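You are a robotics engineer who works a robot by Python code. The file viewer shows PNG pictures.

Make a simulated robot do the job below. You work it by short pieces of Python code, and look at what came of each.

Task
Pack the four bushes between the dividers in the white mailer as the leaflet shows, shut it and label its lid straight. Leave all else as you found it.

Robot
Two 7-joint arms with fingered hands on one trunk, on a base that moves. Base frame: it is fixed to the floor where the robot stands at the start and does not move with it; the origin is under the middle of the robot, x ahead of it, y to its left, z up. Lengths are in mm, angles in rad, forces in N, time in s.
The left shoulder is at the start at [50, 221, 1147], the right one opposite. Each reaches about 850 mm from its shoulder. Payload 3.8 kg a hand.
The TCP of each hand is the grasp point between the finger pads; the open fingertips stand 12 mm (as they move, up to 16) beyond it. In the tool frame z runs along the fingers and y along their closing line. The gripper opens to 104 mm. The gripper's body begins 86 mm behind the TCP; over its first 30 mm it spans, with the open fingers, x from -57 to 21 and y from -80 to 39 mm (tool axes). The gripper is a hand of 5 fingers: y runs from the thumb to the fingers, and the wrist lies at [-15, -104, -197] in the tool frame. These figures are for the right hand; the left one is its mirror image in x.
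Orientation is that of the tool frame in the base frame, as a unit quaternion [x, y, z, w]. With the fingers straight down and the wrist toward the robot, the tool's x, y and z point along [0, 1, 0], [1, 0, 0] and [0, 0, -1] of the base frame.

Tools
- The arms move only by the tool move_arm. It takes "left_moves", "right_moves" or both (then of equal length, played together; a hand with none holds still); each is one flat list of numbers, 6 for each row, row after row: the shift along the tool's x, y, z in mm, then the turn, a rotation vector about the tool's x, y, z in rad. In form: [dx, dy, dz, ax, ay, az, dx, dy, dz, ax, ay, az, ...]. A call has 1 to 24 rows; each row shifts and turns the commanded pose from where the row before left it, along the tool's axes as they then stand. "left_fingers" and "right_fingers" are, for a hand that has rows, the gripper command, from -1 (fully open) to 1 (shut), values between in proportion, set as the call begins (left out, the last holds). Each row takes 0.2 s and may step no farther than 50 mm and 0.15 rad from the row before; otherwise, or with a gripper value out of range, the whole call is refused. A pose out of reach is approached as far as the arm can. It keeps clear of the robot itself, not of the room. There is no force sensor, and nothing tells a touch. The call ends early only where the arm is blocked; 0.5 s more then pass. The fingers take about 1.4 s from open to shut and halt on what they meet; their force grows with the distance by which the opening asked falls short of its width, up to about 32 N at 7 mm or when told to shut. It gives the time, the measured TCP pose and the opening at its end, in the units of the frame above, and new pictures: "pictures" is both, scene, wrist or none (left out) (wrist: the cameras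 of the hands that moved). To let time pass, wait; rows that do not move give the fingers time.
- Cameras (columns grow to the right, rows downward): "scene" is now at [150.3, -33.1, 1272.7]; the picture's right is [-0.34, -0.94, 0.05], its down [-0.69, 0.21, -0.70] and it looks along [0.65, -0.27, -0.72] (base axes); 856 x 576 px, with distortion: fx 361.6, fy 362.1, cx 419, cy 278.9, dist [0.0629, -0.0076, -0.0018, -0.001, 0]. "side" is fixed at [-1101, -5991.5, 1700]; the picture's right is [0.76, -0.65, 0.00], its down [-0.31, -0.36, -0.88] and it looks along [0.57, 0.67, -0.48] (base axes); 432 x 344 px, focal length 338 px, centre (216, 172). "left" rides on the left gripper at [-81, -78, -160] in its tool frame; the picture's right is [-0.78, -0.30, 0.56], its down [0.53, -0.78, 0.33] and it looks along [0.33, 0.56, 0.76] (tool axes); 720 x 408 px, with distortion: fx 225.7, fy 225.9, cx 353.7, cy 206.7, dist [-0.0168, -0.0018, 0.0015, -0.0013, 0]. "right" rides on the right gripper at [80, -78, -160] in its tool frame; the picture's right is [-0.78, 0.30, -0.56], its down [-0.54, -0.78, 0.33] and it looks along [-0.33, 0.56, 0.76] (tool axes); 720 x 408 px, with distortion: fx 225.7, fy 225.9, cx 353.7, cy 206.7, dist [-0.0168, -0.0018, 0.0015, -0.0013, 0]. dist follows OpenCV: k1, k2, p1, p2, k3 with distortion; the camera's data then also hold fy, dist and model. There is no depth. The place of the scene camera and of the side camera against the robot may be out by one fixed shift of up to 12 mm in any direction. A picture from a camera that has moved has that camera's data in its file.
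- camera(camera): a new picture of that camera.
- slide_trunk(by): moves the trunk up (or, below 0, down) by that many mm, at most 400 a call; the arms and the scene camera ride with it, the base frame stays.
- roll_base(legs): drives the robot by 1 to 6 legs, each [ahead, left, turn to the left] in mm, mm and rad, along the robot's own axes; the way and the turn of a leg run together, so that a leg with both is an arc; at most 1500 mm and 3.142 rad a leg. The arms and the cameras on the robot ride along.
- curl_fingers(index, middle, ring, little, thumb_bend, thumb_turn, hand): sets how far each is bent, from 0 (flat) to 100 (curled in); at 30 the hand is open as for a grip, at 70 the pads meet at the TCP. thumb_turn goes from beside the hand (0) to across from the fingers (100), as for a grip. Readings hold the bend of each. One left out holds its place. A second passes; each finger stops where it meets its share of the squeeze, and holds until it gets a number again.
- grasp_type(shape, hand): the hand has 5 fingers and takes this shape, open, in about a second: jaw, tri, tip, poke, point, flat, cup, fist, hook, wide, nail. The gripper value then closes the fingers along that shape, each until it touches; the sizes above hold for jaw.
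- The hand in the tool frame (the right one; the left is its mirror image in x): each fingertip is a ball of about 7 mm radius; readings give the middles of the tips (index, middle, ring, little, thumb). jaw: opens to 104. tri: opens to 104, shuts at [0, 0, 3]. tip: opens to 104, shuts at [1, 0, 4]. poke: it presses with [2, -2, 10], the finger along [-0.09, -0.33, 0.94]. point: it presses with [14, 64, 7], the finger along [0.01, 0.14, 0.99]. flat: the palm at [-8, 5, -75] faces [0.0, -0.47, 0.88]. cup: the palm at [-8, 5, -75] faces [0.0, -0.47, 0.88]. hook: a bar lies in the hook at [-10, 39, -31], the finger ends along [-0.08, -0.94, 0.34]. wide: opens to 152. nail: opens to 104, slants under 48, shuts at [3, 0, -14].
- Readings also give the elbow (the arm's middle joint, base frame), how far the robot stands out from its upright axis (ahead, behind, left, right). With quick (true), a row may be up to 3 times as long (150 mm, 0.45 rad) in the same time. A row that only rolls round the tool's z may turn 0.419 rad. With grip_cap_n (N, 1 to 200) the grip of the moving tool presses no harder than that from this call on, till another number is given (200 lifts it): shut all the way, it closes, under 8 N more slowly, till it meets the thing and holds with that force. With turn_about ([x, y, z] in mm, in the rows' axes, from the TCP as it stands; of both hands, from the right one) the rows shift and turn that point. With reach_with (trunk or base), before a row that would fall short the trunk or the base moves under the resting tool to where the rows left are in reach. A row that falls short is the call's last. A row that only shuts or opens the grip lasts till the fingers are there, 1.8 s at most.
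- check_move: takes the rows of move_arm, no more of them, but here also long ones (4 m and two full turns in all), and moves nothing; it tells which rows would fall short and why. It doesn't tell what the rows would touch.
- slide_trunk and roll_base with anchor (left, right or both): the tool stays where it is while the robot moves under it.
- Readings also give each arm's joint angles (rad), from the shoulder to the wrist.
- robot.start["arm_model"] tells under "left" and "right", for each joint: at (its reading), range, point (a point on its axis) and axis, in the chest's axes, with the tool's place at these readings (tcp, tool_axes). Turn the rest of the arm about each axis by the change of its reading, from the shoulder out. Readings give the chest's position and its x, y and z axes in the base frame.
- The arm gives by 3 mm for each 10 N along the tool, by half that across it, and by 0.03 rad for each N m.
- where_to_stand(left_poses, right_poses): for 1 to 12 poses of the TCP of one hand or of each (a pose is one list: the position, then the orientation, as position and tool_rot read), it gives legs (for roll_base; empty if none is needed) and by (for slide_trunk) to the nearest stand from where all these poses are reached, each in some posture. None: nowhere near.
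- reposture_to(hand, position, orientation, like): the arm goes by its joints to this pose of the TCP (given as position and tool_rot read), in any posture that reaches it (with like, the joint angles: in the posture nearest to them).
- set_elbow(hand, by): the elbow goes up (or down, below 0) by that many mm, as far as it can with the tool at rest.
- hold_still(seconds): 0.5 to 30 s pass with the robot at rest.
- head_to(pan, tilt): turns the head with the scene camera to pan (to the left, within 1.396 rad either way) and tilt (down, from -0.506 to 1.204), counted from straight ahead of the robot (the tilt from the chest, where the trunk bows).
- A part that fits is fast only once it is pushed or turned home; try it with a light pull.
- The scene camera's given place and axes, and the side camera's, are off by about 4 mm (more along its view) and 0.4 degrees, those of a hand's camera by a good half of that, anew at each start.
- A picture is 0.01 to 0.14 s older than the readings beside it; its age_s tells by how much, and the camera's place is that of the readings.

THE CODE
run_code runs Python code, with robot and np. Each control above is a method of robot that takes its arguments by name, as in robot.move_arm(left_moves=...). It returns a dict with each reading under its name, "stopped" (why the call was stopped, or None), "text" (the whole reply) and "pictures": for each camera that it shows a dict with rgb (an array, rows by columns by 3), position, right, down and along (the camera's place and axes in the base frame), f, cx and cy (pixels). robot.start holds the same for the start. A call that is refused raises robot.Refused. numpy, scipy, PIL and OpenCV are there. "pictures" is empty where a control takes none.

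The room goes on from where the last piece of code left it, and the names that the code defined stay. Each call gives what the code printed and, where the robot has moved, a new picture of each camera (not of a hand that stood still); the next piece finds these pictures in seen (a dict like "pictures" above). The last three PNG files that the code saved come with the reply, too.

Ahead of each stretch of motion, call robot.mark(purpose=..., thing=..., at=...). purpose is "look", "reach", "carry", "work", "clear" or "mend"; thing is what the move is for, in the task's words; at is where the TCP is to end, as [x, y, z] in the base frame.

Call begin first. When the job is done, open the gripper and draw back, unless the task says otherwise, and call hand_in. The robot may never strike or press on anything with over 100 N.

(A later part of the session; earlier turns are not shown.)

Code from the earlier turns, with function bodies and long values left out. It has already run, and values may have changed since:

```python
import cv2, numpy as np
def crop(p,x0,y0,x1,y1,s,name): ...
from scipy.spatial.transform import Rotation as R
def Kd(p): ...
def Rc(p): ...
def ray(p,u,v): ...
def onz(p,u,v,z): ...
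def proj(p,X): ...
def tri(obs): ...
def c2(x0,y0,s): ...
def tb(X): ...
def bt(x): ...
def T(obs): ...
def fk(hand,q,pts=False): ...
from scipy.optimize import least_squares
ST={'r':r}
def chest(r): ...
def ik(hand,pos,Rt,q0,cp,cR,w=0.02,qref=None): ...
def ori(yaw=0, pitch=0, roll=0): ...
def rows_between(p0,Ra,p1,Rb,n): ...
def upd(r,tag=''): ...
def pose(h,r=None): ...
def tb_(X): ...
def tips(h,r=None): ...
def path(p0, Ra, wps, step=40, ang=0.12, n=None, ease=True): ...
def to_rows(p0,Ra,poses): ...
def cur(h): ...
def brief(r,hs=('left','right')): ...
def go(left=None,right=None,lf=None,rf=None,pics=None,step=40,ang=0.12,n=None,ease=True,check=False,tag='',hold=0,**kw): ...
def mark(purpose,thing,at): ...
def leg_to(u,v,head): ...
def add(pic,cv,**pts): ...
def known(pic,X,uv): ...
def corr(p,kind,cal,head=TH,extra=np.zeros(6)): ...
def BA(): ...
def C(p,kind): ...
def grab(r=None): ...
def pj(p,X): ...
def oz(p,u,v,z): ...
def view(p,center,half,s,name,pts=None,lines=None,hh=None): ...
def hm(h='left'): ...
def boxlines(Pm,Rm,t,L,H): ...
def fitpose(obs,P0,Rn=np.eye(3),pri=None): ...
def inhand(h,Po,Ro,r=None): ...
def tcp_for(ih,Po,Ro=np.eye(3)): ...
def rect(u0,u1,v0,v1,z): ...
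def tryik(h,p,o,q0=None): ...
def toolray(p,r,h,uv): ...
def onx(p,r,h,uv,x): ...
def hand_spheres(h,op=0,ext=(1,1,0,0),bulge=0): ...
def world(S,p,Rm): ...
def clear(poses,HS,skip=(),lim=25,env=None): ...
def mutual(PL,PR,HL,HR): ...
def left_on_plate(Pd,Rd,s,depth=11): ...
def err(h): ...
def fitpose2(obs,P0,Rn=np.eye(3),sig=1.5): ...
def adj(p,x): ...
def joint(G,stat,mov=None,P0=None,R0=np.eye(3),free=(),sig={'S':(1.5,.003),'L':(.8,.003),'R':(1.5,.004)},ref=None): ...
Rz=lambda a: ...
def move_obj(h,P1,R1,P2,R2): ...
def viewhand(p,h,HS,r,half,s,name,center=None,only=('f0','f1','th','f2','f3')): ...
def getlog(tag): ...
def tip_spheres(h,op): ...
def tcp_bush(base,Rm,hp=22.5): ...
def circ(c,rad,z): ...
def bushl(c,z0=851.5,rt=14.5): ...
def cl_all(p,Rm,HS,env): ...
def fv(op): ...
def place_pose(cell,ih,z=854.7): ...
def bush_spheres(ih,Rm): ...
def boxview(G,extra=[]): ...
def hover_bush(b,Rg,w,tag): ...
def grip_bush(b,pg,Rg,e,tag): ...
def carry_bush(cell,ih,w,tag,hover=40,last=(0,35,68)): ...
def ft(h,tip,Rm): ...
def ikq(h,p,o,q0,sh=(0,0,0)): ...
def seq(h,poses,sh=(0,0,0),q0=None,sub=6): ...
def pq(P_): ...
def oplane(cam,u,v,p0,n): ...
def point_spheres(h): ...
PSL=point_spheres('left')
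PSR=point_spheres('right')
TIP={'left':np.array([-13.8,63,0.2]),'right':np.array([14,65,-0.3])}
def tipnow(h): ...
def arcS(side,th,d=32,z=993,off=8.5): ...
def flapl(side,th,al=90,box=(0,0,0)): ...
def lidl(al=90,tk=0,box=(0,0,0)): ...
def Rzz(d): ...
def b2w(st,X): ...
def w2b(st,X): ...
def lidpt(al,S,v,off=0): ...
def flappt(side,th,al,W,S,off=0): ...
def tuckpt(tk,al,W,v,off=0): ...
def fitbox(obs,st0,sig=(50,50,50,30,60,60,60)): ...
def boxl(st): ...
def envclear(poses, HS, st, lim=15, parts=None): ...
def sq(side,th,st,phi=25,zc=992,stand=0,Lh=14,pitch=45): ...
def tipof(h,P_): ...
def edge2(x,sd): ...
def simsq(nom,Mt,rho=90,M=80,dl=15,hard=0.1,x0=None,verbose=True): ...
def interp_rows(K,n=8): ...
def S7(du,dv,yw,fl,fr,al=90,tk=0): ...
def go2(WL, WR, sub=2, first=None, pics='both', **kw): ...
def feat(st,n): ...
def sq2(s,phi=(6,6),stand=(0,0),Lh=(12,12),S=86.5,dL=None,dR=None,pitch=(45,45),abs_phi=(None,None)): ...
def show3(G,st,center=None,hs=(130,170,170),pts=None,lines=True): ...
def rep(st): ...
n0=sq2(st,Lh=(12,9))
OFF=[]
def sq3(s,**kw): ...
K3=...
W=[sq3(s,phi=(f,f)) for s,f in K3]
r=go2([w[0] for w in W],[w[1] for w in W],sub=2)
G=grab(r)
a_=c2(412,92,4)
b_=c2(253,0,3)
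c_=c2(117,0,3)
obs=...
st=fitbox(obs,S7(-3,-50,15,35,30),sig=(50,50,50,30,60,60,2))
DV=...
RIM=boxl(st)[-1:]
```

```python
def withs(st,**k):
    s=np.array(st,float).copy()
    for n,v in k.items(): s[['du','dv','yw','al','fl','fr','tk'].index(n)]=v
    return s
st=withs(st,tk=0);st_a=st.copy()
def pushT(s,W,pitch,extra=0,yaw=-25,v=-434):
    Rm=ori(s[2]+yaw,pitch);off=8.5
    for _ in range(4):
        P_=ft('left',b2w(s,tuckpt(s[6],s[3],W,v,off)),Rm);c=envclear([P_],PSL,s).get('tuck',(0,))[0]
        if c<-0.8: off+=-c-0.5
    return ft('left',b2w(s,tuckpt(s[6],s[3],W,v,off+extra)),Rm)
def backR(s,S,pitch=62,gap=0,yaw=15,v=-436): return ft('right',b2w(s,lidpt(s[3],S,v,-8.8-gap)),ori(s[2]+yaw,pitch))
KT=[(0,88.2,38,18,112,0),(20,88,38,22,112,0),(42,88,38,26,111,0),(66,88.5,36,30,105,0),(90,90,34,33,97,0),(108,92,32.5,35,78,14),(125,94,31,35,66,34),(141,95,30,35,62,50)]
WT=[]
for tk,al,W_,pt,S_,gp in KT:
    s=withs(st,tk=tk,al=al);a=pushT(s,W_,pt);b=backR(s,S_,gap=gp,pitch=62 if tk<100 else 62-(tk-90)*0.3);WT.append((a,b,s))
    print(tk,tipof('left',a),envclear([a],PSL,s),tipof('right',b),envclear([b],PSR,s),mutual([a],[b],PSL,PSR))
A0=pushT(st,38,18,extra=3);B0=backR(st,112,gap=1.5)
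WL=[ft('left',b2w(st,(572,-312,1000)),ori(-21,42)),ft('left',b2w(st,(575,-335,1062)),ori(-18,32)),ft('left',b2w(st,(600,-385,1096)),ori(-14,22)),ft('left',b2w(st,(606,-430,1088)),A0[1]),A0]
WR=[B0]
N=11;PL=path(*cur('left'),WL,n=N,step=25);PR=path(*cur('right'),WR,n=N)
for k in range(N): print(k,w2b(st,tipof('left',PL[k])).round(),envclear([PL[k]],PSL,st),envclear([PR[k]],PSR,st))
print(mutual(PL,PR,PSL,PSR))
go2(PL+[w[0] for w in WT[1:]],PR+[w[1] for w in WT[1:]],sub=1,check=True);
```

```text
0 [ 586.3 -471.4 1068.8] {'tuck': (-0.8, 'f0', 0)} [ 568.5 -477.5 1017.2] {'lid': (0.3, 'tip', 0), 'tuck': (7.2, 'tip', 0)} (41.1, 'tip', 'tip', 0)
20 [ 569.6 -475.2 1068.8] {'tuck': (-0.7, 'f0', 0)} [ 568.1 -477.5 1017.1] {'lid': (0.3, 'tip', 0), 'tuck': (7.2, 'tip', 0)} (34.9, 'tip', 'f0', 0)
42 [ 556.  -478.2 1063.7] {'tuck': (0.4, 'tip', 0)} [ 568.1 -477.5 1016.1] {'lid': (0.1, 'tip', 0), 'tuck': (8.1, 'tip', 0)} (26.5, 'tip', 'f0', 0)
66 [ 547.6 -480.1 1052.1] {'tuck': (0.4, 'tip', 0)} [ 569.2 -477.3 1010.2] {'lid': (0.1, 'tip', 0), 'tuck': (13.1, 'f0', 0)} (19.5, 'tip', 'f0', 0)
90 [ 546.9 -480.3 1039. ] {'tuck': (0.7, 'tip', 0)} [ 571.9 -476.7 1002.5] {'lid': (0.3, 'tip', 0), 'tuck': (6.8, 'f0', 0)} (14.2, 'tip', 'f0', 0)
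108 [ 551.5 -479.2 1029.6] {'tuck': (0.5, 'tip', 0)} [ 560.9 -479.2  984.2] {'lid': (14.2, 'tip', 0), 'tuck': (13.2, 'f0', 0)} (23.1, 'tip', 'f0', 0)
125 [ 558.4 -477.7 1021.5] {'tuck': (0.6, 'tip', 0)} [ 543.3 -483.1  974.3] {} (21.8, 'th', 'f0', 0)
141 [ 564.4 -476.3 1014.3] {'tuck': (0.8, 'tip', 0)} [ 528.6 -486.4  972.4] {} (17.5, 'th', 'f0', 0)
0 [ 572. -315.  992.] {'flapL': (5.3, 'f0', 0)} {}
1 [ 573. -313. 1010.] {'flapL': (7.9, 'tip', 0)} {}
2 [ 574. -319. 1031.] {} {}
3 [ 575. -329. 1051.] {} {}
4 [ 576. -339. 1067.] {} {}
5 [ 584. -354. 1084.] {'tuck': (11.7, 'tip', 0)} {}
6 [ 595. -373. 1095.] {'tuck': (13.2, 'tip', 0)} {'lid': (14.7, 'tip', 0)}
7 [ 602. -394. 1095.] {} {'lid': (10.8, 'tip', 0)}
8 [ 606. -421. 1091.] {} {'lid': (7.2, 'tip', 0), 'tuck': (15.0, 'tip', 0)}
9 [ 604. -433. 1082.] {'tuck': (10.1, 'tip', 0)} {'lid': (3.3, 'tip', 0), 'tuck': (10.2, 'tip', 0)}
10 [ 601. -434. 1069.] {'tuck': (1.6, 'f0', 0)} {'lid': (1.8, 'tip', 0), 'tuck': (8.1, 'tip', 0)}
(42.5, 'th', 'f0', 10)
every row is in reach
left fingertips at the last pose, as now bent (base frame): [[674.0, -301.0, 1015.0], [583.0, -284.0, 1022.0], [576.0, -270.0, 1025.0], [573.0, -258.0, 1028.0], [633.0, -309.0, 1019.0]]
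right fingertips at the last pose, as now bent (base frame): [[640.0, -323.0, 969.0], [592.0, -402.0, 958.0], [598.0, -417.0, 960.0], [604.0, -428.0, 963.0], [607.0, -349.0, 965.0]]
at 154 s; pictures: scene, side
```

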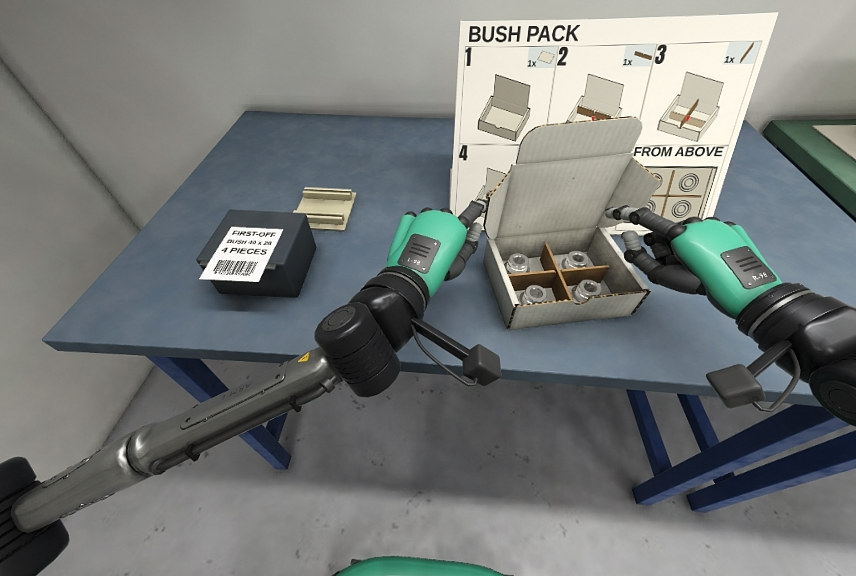

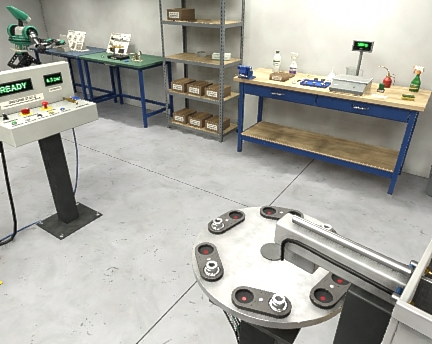

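```python
TIP['right']=np.array([14,62.8,0.]);S_,nm_=PSL;S_=S_.copy();S_[:,0]*=-1;PSR=(S_,nm_)
B0=backR(st,112,gap=1.5)
mark('reach','tuck flap of the lid',A0[0])
r=go(left=WL,right=[B0],n=11,step=25,pics='both')
G=grab(r);print(w2b(st,tipnow('left')),w2b(st,tipnow('right')),ST['r']['left_fingertips'][0],ST['r']['right_fingertips'][0])
show3(G,st,center=(585,-434,1000),hs=(130,130,130),pts=[tipnow('left'),tipnow('right')])
```

```text
left t 156.9 [ 535.1 -444.7 1050.2] gap 0.0 bend [28.0, 100.0, 100.0, 100.0, 99.0, 87.0] elbow [ 324. -111. 1050.] q [ 1.3  0.1 -1.   1.8  0.3 -1.6  1. ]  err [ 1.5 -0.3  0.6] 0.006
right t 156.9 [ 546.  -503.3  962.1] gap 96.1 bend [29.0, 100.0, 100.0, 100.0, 99.0, 87.0] elbow [  58. -756.  938.] q [ 0.1  0.8 -0.2  2.1  0.7  0.   0.1]  err [-1.4  0.6  0.4] 0.006
[ 602.3 -434.2 1070.5] [ 576.6 -434.4 1016.4] [-13.7, 62.9, -0.6] [14.5, 61.9, 0.4]
a.png c2(437,51,4)
b.png c2(266,99,4)
c.png c2(218,70,4)
at 157 s; pictures: scene, right, left, side, a.png, b.png, c.png
```

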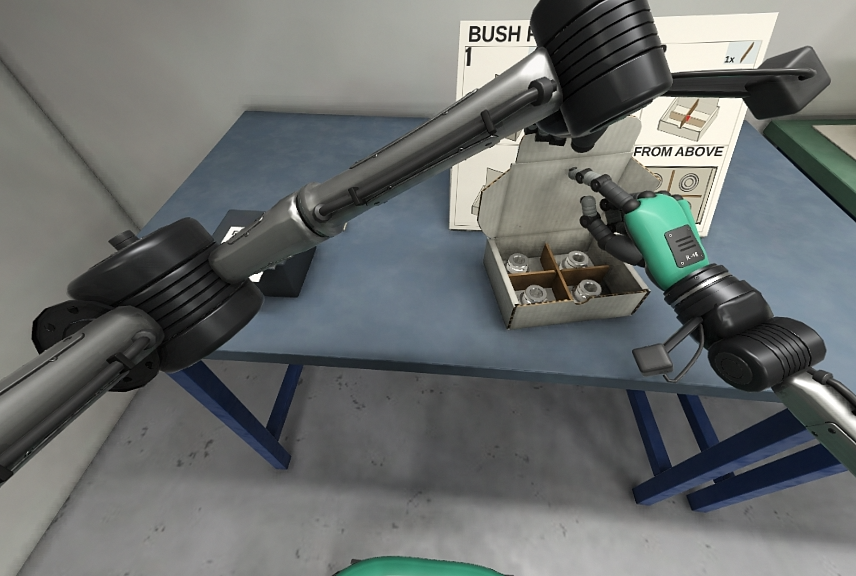

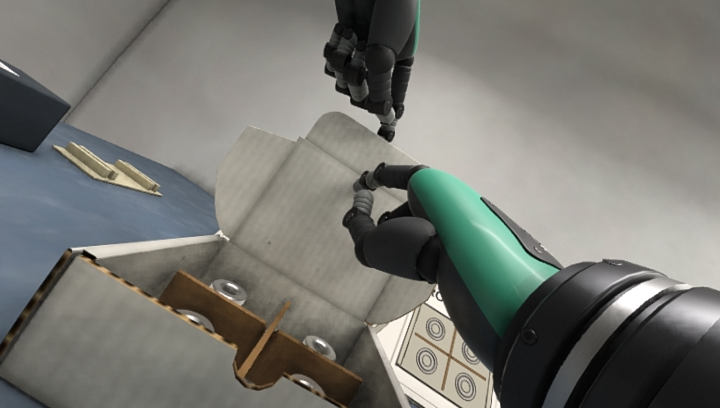

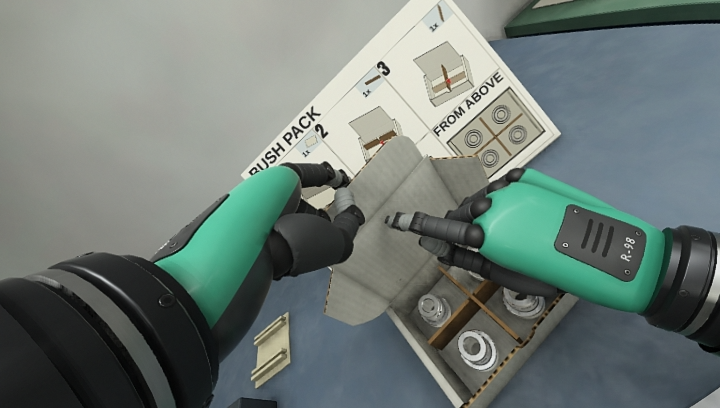

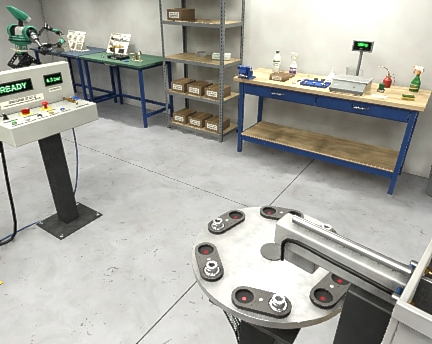

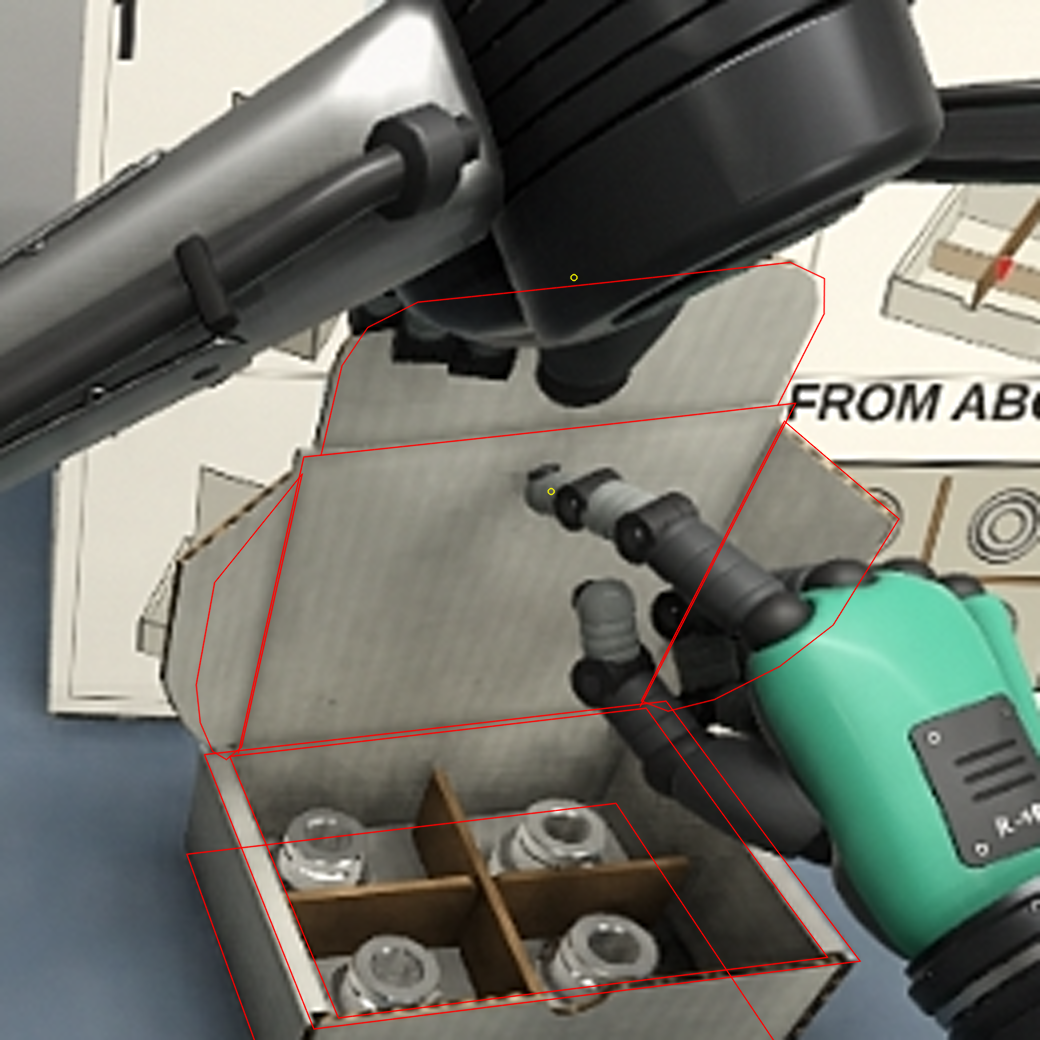

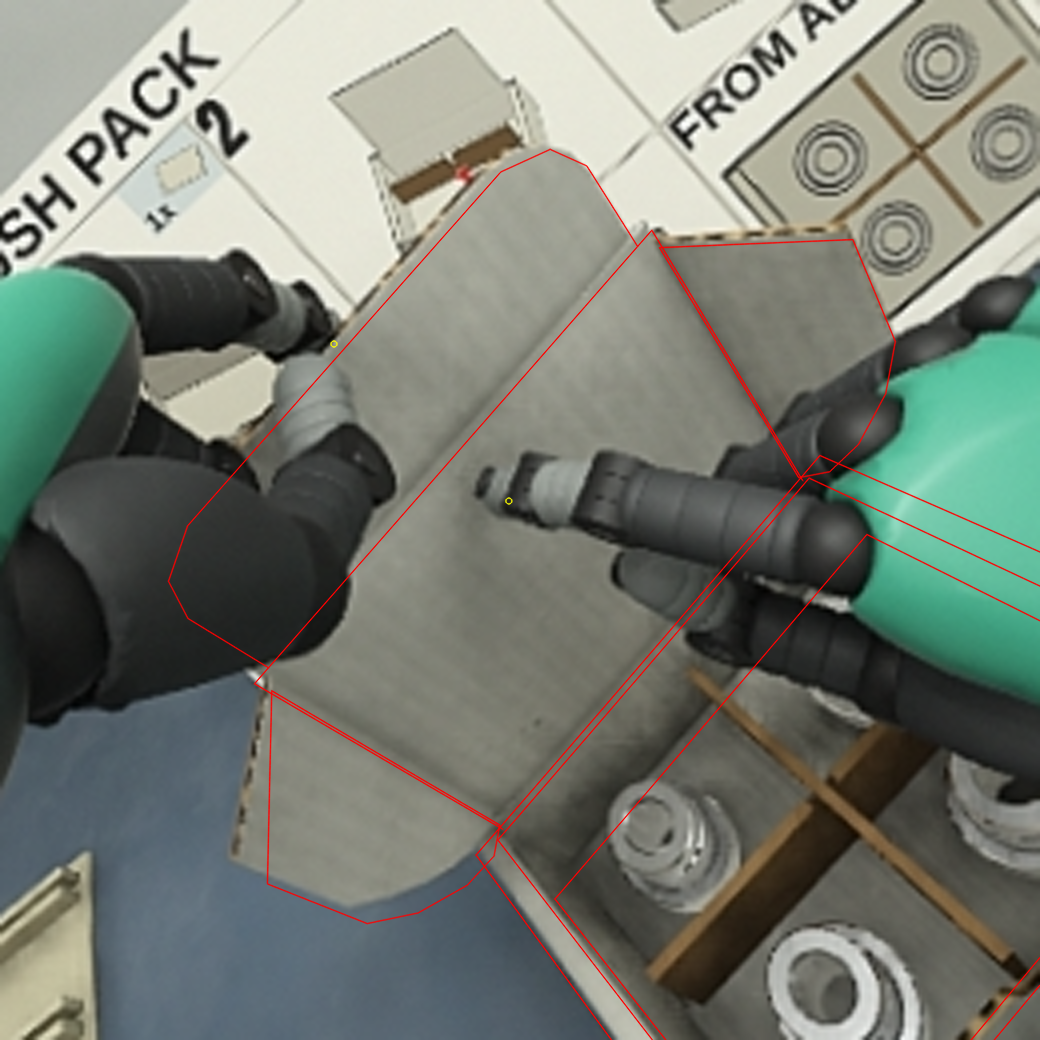

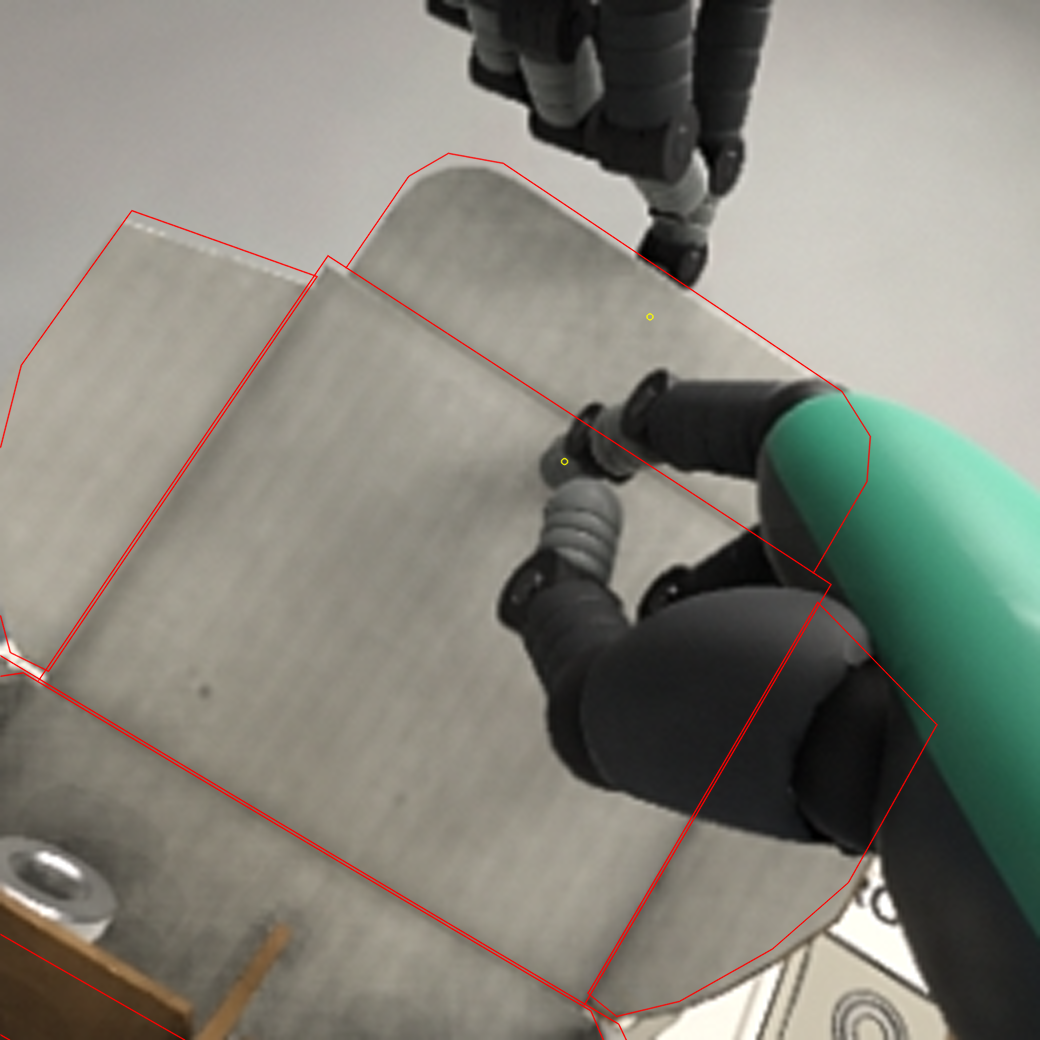

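```python
st=withs(st,fl=22,al=88.7)
KT=[(0,88.7,38,18,112,0),(20,88.3,38,22,112,0),(42,88.3,38,26,111,0),(66,88.5,36.5,30,105,0),(90,89.5,35,33,97,0),(112,90.5,33.5,35,76,14)]
WT=[]
for tk,al,W_,pt,S_,gp in KT:
    s=withs(st,tk=tk,al=al);a=pushT(s,W_,pt);b=backR(s,S_,gap=gp-1,pitch=62 if tk<100 else 55);WT.append((a,b,s))
    print(tk,envclear([a],PSL,s),envclear([b],PSR,s))
mark('work','tuck flap of the lid',WT[-1][0][0])
r=go2([w[0] for w in WT],[w[1] for w in WT],sub=[1,2,2,2,2,2])
G=grab(r);print(w2b(st,tipnow('left')),w2b(st,tipnow('right')),ST['r']['left_fingertips'][0],w2b(st,tipof('left',cur('left'))))
show3(G,WT[-1][2],center=(575,-434,1000),hs=(130,130,130),pts=[tipnow('left'),tipnow('right')])
```

```text
0 {'tuck': (-0.8, 'f0', 0)} {'lid': (-0.4, 'tip', 0), 'tuck': (6.5, 'tip', 0)}
20 {'tuck': (-0.7, 'f0', 0)} {'lid': (-0.4, 'tip', 0), 'tuck': (6.5, 'tip', 0)}
42 {'tuck': (0.4, 'tip', 0)} {'lid': (-0.7, 'tip', 0), 'tuck': (7.3, 'tip', 0)}
66 {'tuck': (0.4, 'tip', 0)} {'lid': (-0.7, 'tip', 0), 'tuck': (12.5, 'f0', 0)}
90 {'tuck': (0.6, 'tip', 0)} {'lid': (-0.4, 'tip', 0), 'tuck': (6.0, 'f0', 0)}
112 {'tuck': (0.6, 'tip', 0)} {'lid': (13.2, 'tip', 0), 'tuck': (10.4, 'f0', 0)}
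left t 159.7 [ 498.7 -457.6  993.5] gap 95.9 bend [31.0, 100.0, 100.0, 100.0, 99.0, 87.0] elbow [ 303.  -80. 1007.] q [ 1.2  0.2 -1.3  2.  -0.1 -1.5  1.2]  err [-1.4 -2.   3.3] 0.011
right t 159.7 [ 534.5 -508.4  930. ] gap 0.0 bend [29.0, 100.0, 100.0, 100.0, 99.0, 87.0] elbow [  48. -764.  942.] q [-0.   0.8 -0.2  2.1  0.7 -0.1  0.1]  err [ 0.   0.1 -0.2] 0.006
[ 554.9 -434.6 1028. ] [ 570.4 -435.2  980.2] [-13.5, 60.4, 0.8] [ 558.5 -434.  1026.1]
a.png c2(440,56,4)
b.png c2(232,74,4)
c.png c2(238,41,4)
at 160 s; pictures: scene, right, left, side, a.png, b.png, c.png
```

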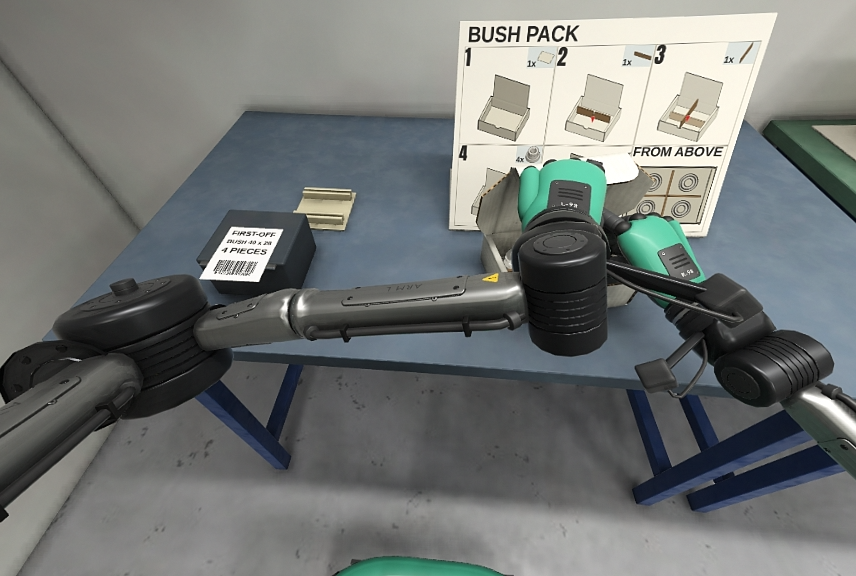

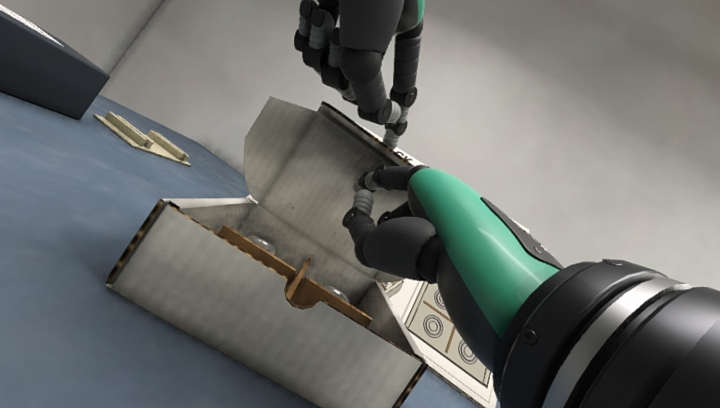

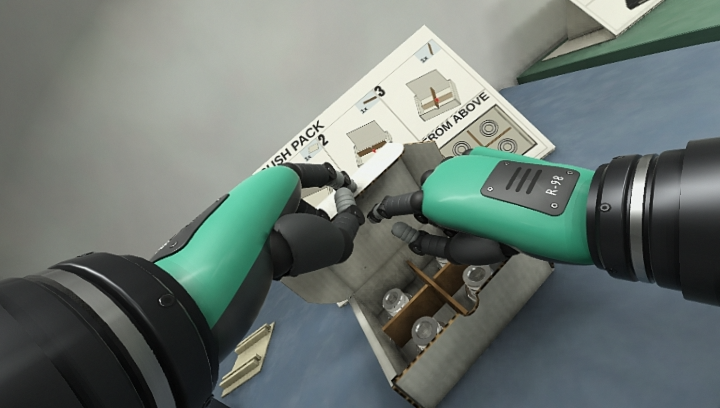

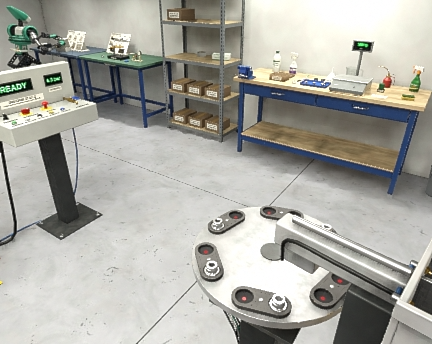

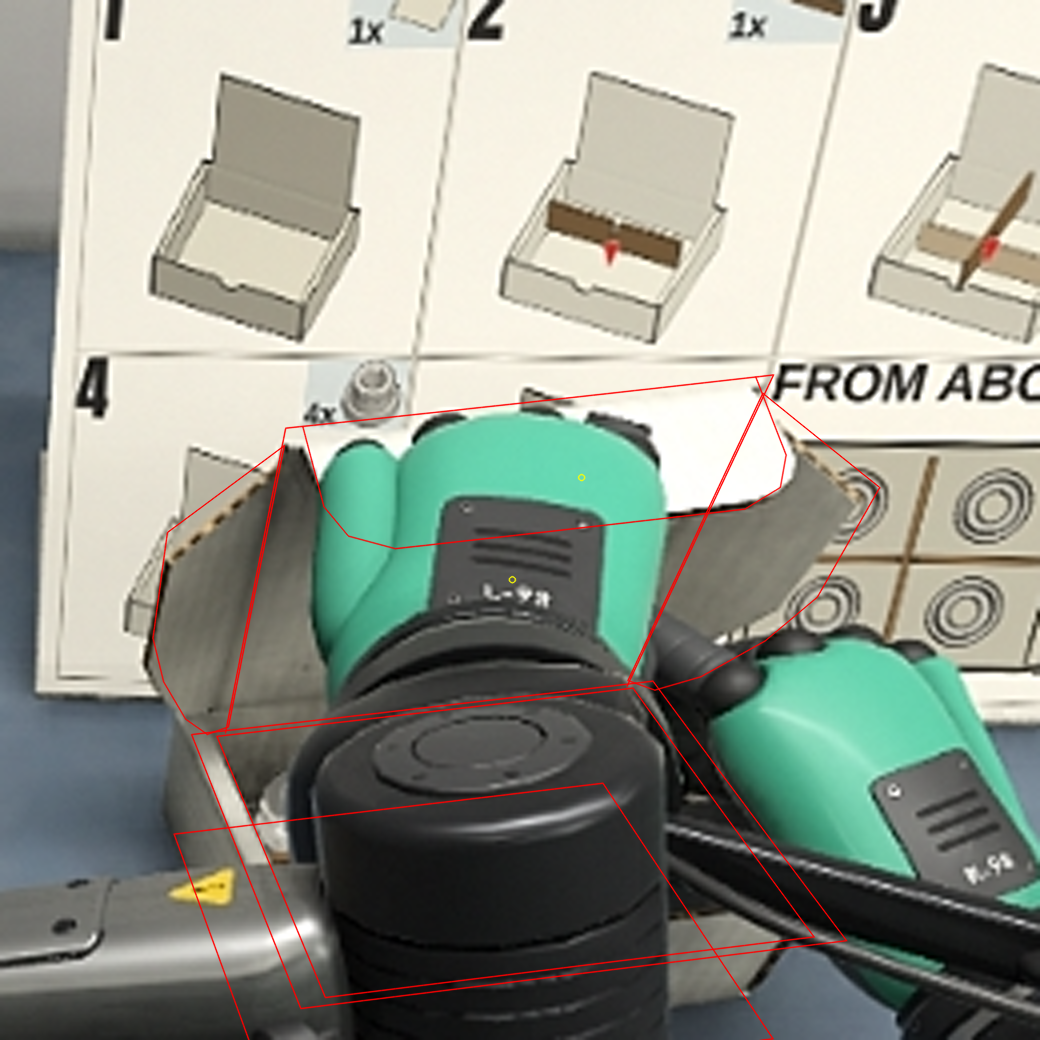

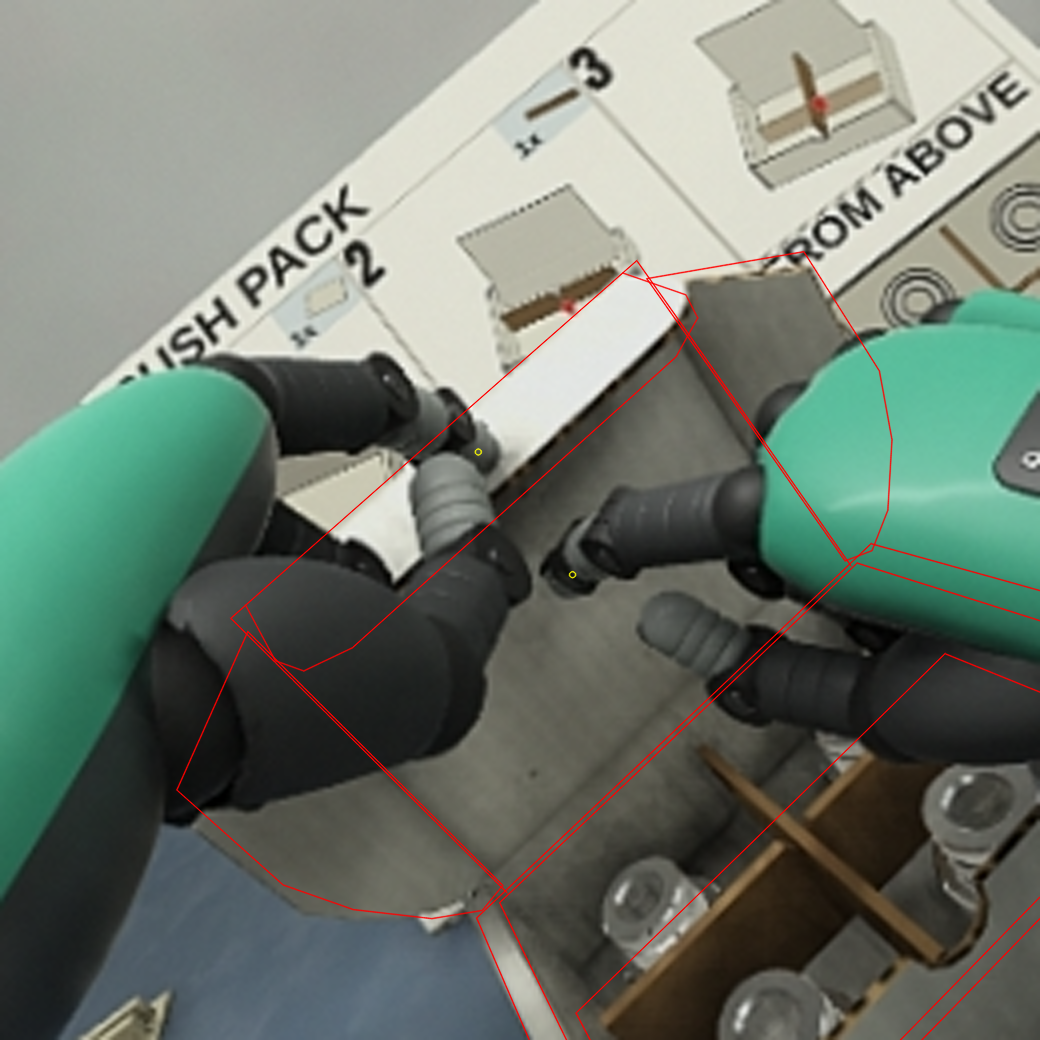

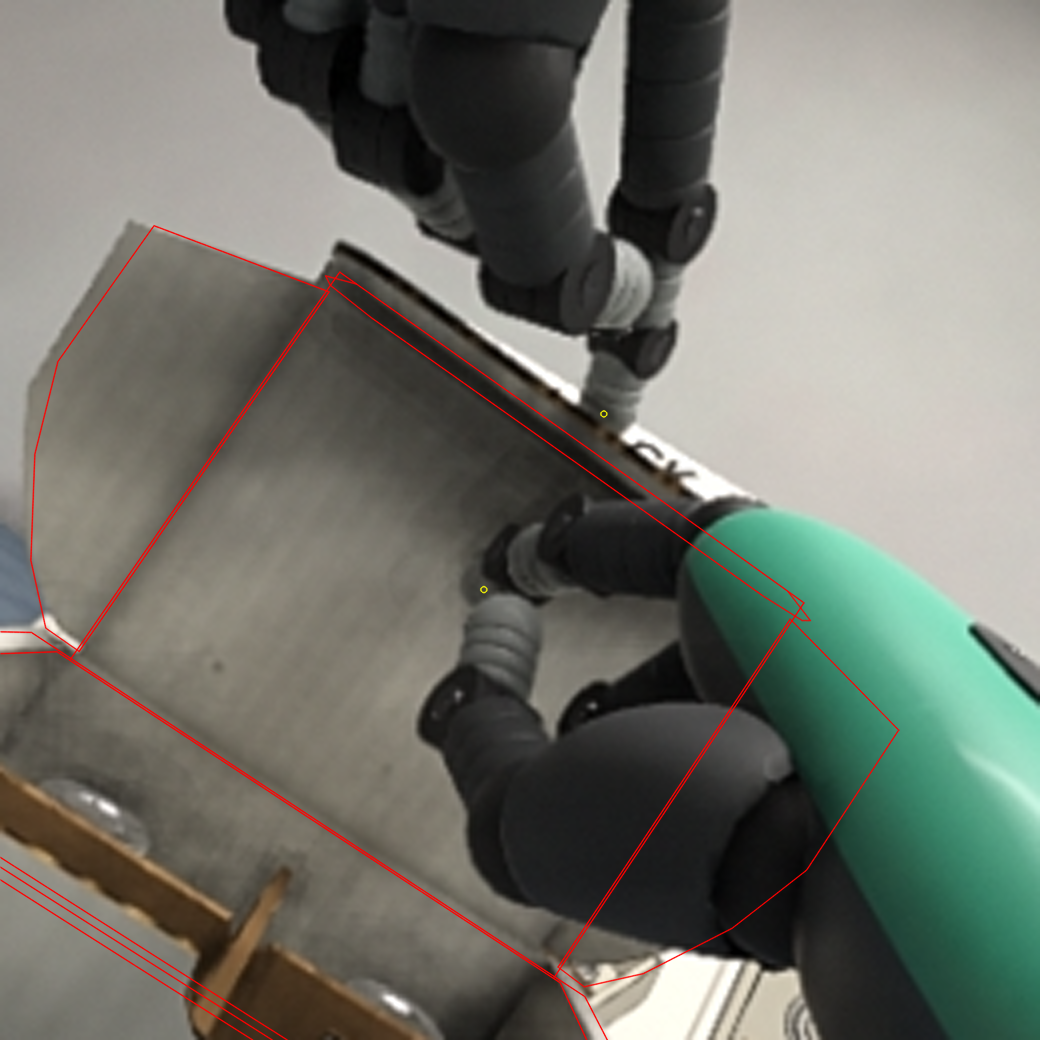

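```python
def featline(st,n):
    al,fl,fr,tk=st[3:7]
    if n.startswith('tuckE'): return b2w(st,np.array([tuckpt(tk,al,46,v) for v in np.linspace(-375,-493,40)]))
    if n.startswith('crease'): return b2w(st,np.array([lidpt(al,125,v) for v in np.linspace(-357,-512,40)]))
    if n.startswith('edgeL'): return b2w(st,np.array([flappt('L',fl,al,43.3,s) for s in np.linspace(50,108,30)]))
    if n.startswith('edgeR'): return b2w(st,np.array([flappt('R',fr,al,43.3,s) for s in np.linspace(50,108,30)]))
    if n.startswith('rimF'): return b2w(st,np.array([[465.5,v,905.5] for v in np.linspace(-344,-523,50)]))
    if n.startswith('botF'): return b2w(st,np.array([[464,v,851.8] for v in np.linspace(-344,-523,50)]))
def fitbox(obs,st0,sig=(50,50,50,30,60,60,60),verbose=False):
    ks=list(obs);st0=np.array(st0,float)
    def f(x):
        res=[]
        for i,k in enumerate(ks):
            cam,d=obs[k]
            for n,uv in d.items():
                Ln=featline(x,n)
                if Ln is None: res.append((pj(cam,feat(x,n))[0]+x[7+2*i:9+2*i]-uv)/0.5)
                else:
                    q=pj(cam,Ln)+x[7+2*i:9+2*i];j=min(len(q)-2,np.linalg.norm(q-uv,axis=1).argmin());t=q[j+1]-q[j];t/=np.linalg.norm(t);w=np.array(uv)-q[j]
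                    res.append([(t[0]*w[1]-t[1]*w[0])/0.5])
            res.append(x[7+2*i:9+2*i]/(0.7 if k[0]=='S' else 2.0))
        res.append((x[:7]-st0)/np.array(sig));return np.concatenate(res)
    s=least_squares(f,np.r_[st0,np.zeros(2*len(ks))],loss='soft_l1')
    print('state du,dv,yaw,lid,flapL,flapR,tuck',s.x[:7].round(1),'shifts',s.x[7:].round(1),'rms',(np.sqrt(np.mean(s.fun**2))*.5).round(2))
    if verbose: print((s.fun*.5).round(1))
    return s.x[:7]
a_=c2(440,56,4);b_=c2(232,74,4);c_=c2(238,41,4)
obs={'S':(G['S'],{'flapL':a_(166,565),'lidTL':a_(287,447),'flapR':a_(866,505),'BLt':a_(182,715),'FRb':a_(748,990),'tuckE1':a_(720,511),'flapL2':a_(146,668)}),
 'L':(G['L'],{'dot2':b_(533,774),'flapR':b_(808,270),'flapL2':b_(305,913),'tuckE1':b_(600,401),'tuckE2':b_(500,490),'BLt':b_(457,903)}),
 'R':(G['R'],{'dot2':c_(217,665),'flapL':c_(131,222),'flapL2':c_(29,388),'tuckE1':c_(450,324),'tuckE2':c_(650,463),'BLt':c_(45,615)})}
st=fitbox(obs,withs(WT[-1][2],tk=100),verbose=True)
print('tip in box frame',w2b(st,tipnow('left')),envclear([pose('left')],PSL,st),envclear([pose('right')],PSR,st))
p_=w2b(st,tipnow('left'))-tuckpt(st[6],st[3],0,-434);print('W',p_@(tuckpt(st[6],st[3],1,-434)-tuckpt(st[6],st[3],0,-434)))
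show3(G,st,center=(575,-434,1000),hs=(130,130,130),pts=[tipnow('left'),tipnow('right')])
```

```text
state du,dv,yaw,lid,flapL,flapR,tuck [  4.5 -48.9  14.9  80.6  26.7  49.3  92.1] shifts [ 0.1 -0.  -0.7 -0.2  0.7 -0. ] rms 0.72
[ 1.4  0.1  0.1  0.6 -0.2 -0.6 -1.1  0.2 -0.5  1.2  0.4  0.6 -0.8  0.1 -0.  -1.1 -0.3  0.8  0.4 -1.  -0.5  0.1 -0.4  0.7  0.1 -0.2 -0.1  0.9 -0.9
 -0.4 -0.1  0.3  0.   0.7 -0.8 -0.9  3.   0.2 -0.   0.1  0.   0.  -0.2  0.  -0.  -0.1]
tip in box frame [ 539.7 -435.5 1028. ] {'tuck': (-0.9, 'tip', 0)} {'lid': (14.8, 'tip', 0), 'tuck': (13.3, 'f0', 0)}
W 31.273182902293993
a.png c2(434,49,4)
b.png c2(227,74,4)
c.png c2(234,42,4)
at 160 s; pictures: a.png, b.png, c.png
```

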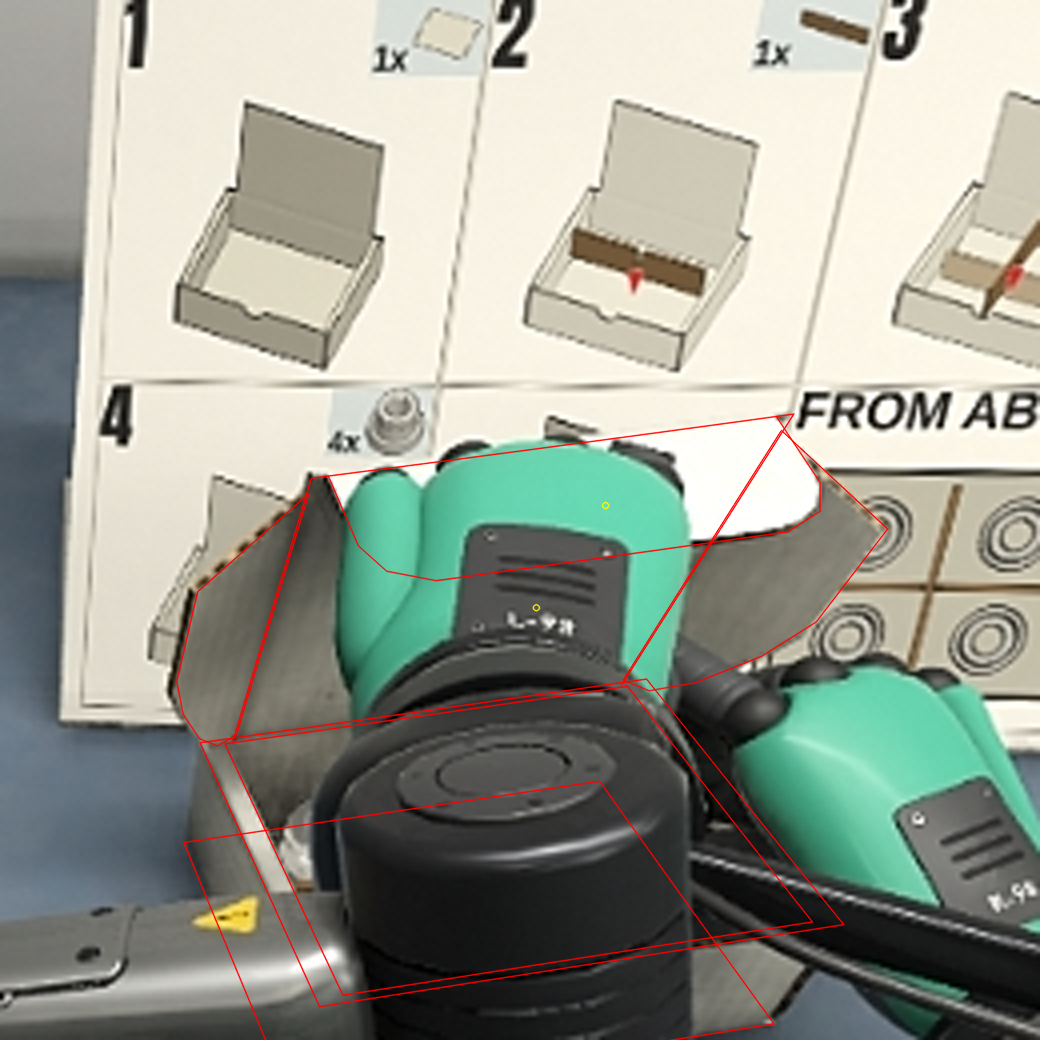

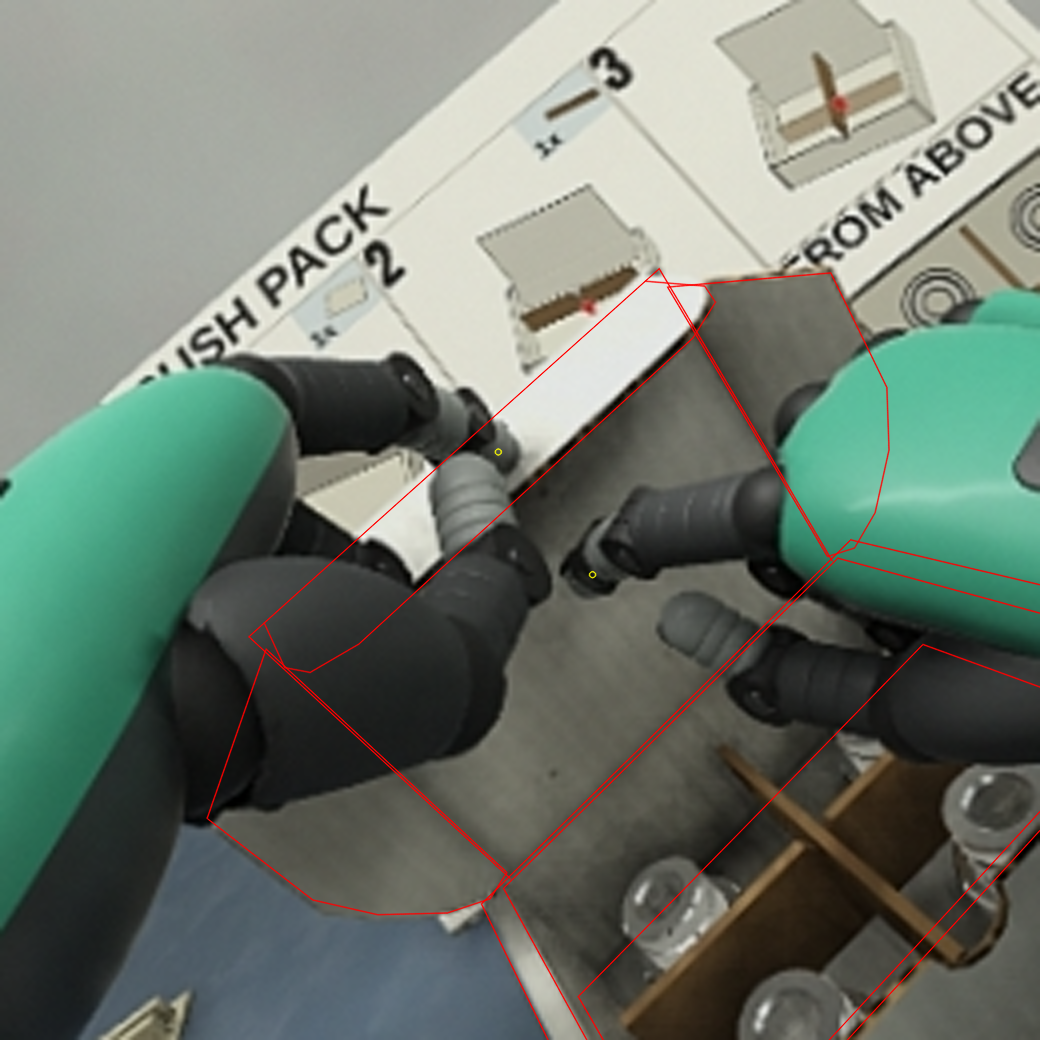

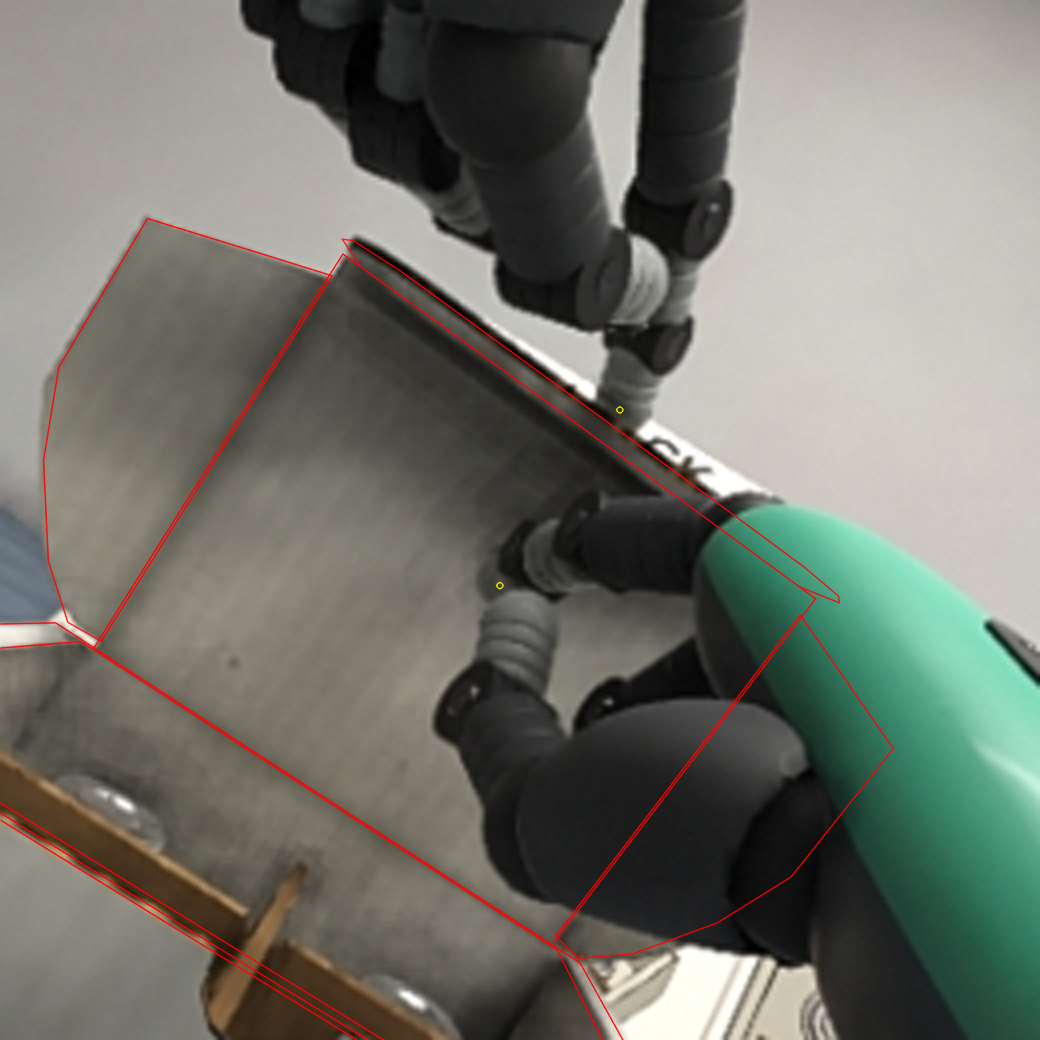

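```python
n0=pushT(st,31.3,35,yaw=-27.2);OFT=tipof('left',cur('left'))-tipof('left',n0);print(OFT,np.degrees(R.from_matrix(cur('left')[1]@n0[1].T).as_rotvec()))
Wl=[]
for tk,al,W_ in [(101,85,30.6),(112,89.5,30)]:
    s=withs(st,tk=tk,al=al);p_,Rm=pushT(s,W_,35,yaw=-27.2);Wl.append((p_+OFT,Rm));print(w2b(st,tipof('left',Wl[-1])))
Br=ft('right',b2w(st,(518,-490,978)),ori(st[2]+12,48))
PR=path(*cur('right'),[Br],n=4);print(envclear(PR,PSR,s,lim=20),mutual([Wl[0],Wl[0],Wl[1],Wl[1]],PR,PSL,PSR))
mark('work','tuck flap of the lid',Wl[-1][0])
r=go2(Wl,[PR[1],PR[3]],sub=[2,2])
G=grab(r);print(w2b(st,tipnow('left')),ST['r']['left_fingertips'][0])
show3(G,s,center=(575,-434,990),hs=(130,130,130),pts=[tipnow('left'),tipnow('right')])
```

```text
[ 4.4  0.1 -4.8] [-0.  0. -0.]
[ 553.3 -435.  1024.9]
[ 563.9 -435.  1022. ]
{'tuck': (18.7, 'f0', 0)} (29.2, 'tip', 'f0', 0)
left t 161.0 [ 518.6 -452.3  988.7] gap 95.9 bend [29.0, 100.0, 100.0, 100.0, 99.0, 87.0] elbow [ 302.  -75. 1008.] q [ 1.2  0.2 -1.3  1.9 -0.1 -1.5  1.2]  err [-1.4 -2.   2.6] 0.011
right t 161.0 [ 506.7 -571.2  930.6] gap 0.0 bend [29.0, 100.0, 100.0, 100.0, 99.0, 87.0] elbow [  18. -814. 1014.] q [-0.3  1.1  0.1  2.2  0.8 -0.   0.2]  err [ 0.5 -0.  -0.7] 0.008
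[ 561.2 -436.  1025.7] [-13.6, 62.7, -0.6]
a.png c2(431,56,4)
b.png c2(236,79,4)
c.png c2(194,19,4)
at 161 s; pictures: scene, right, left, side, a.png, b.png, c.png
```

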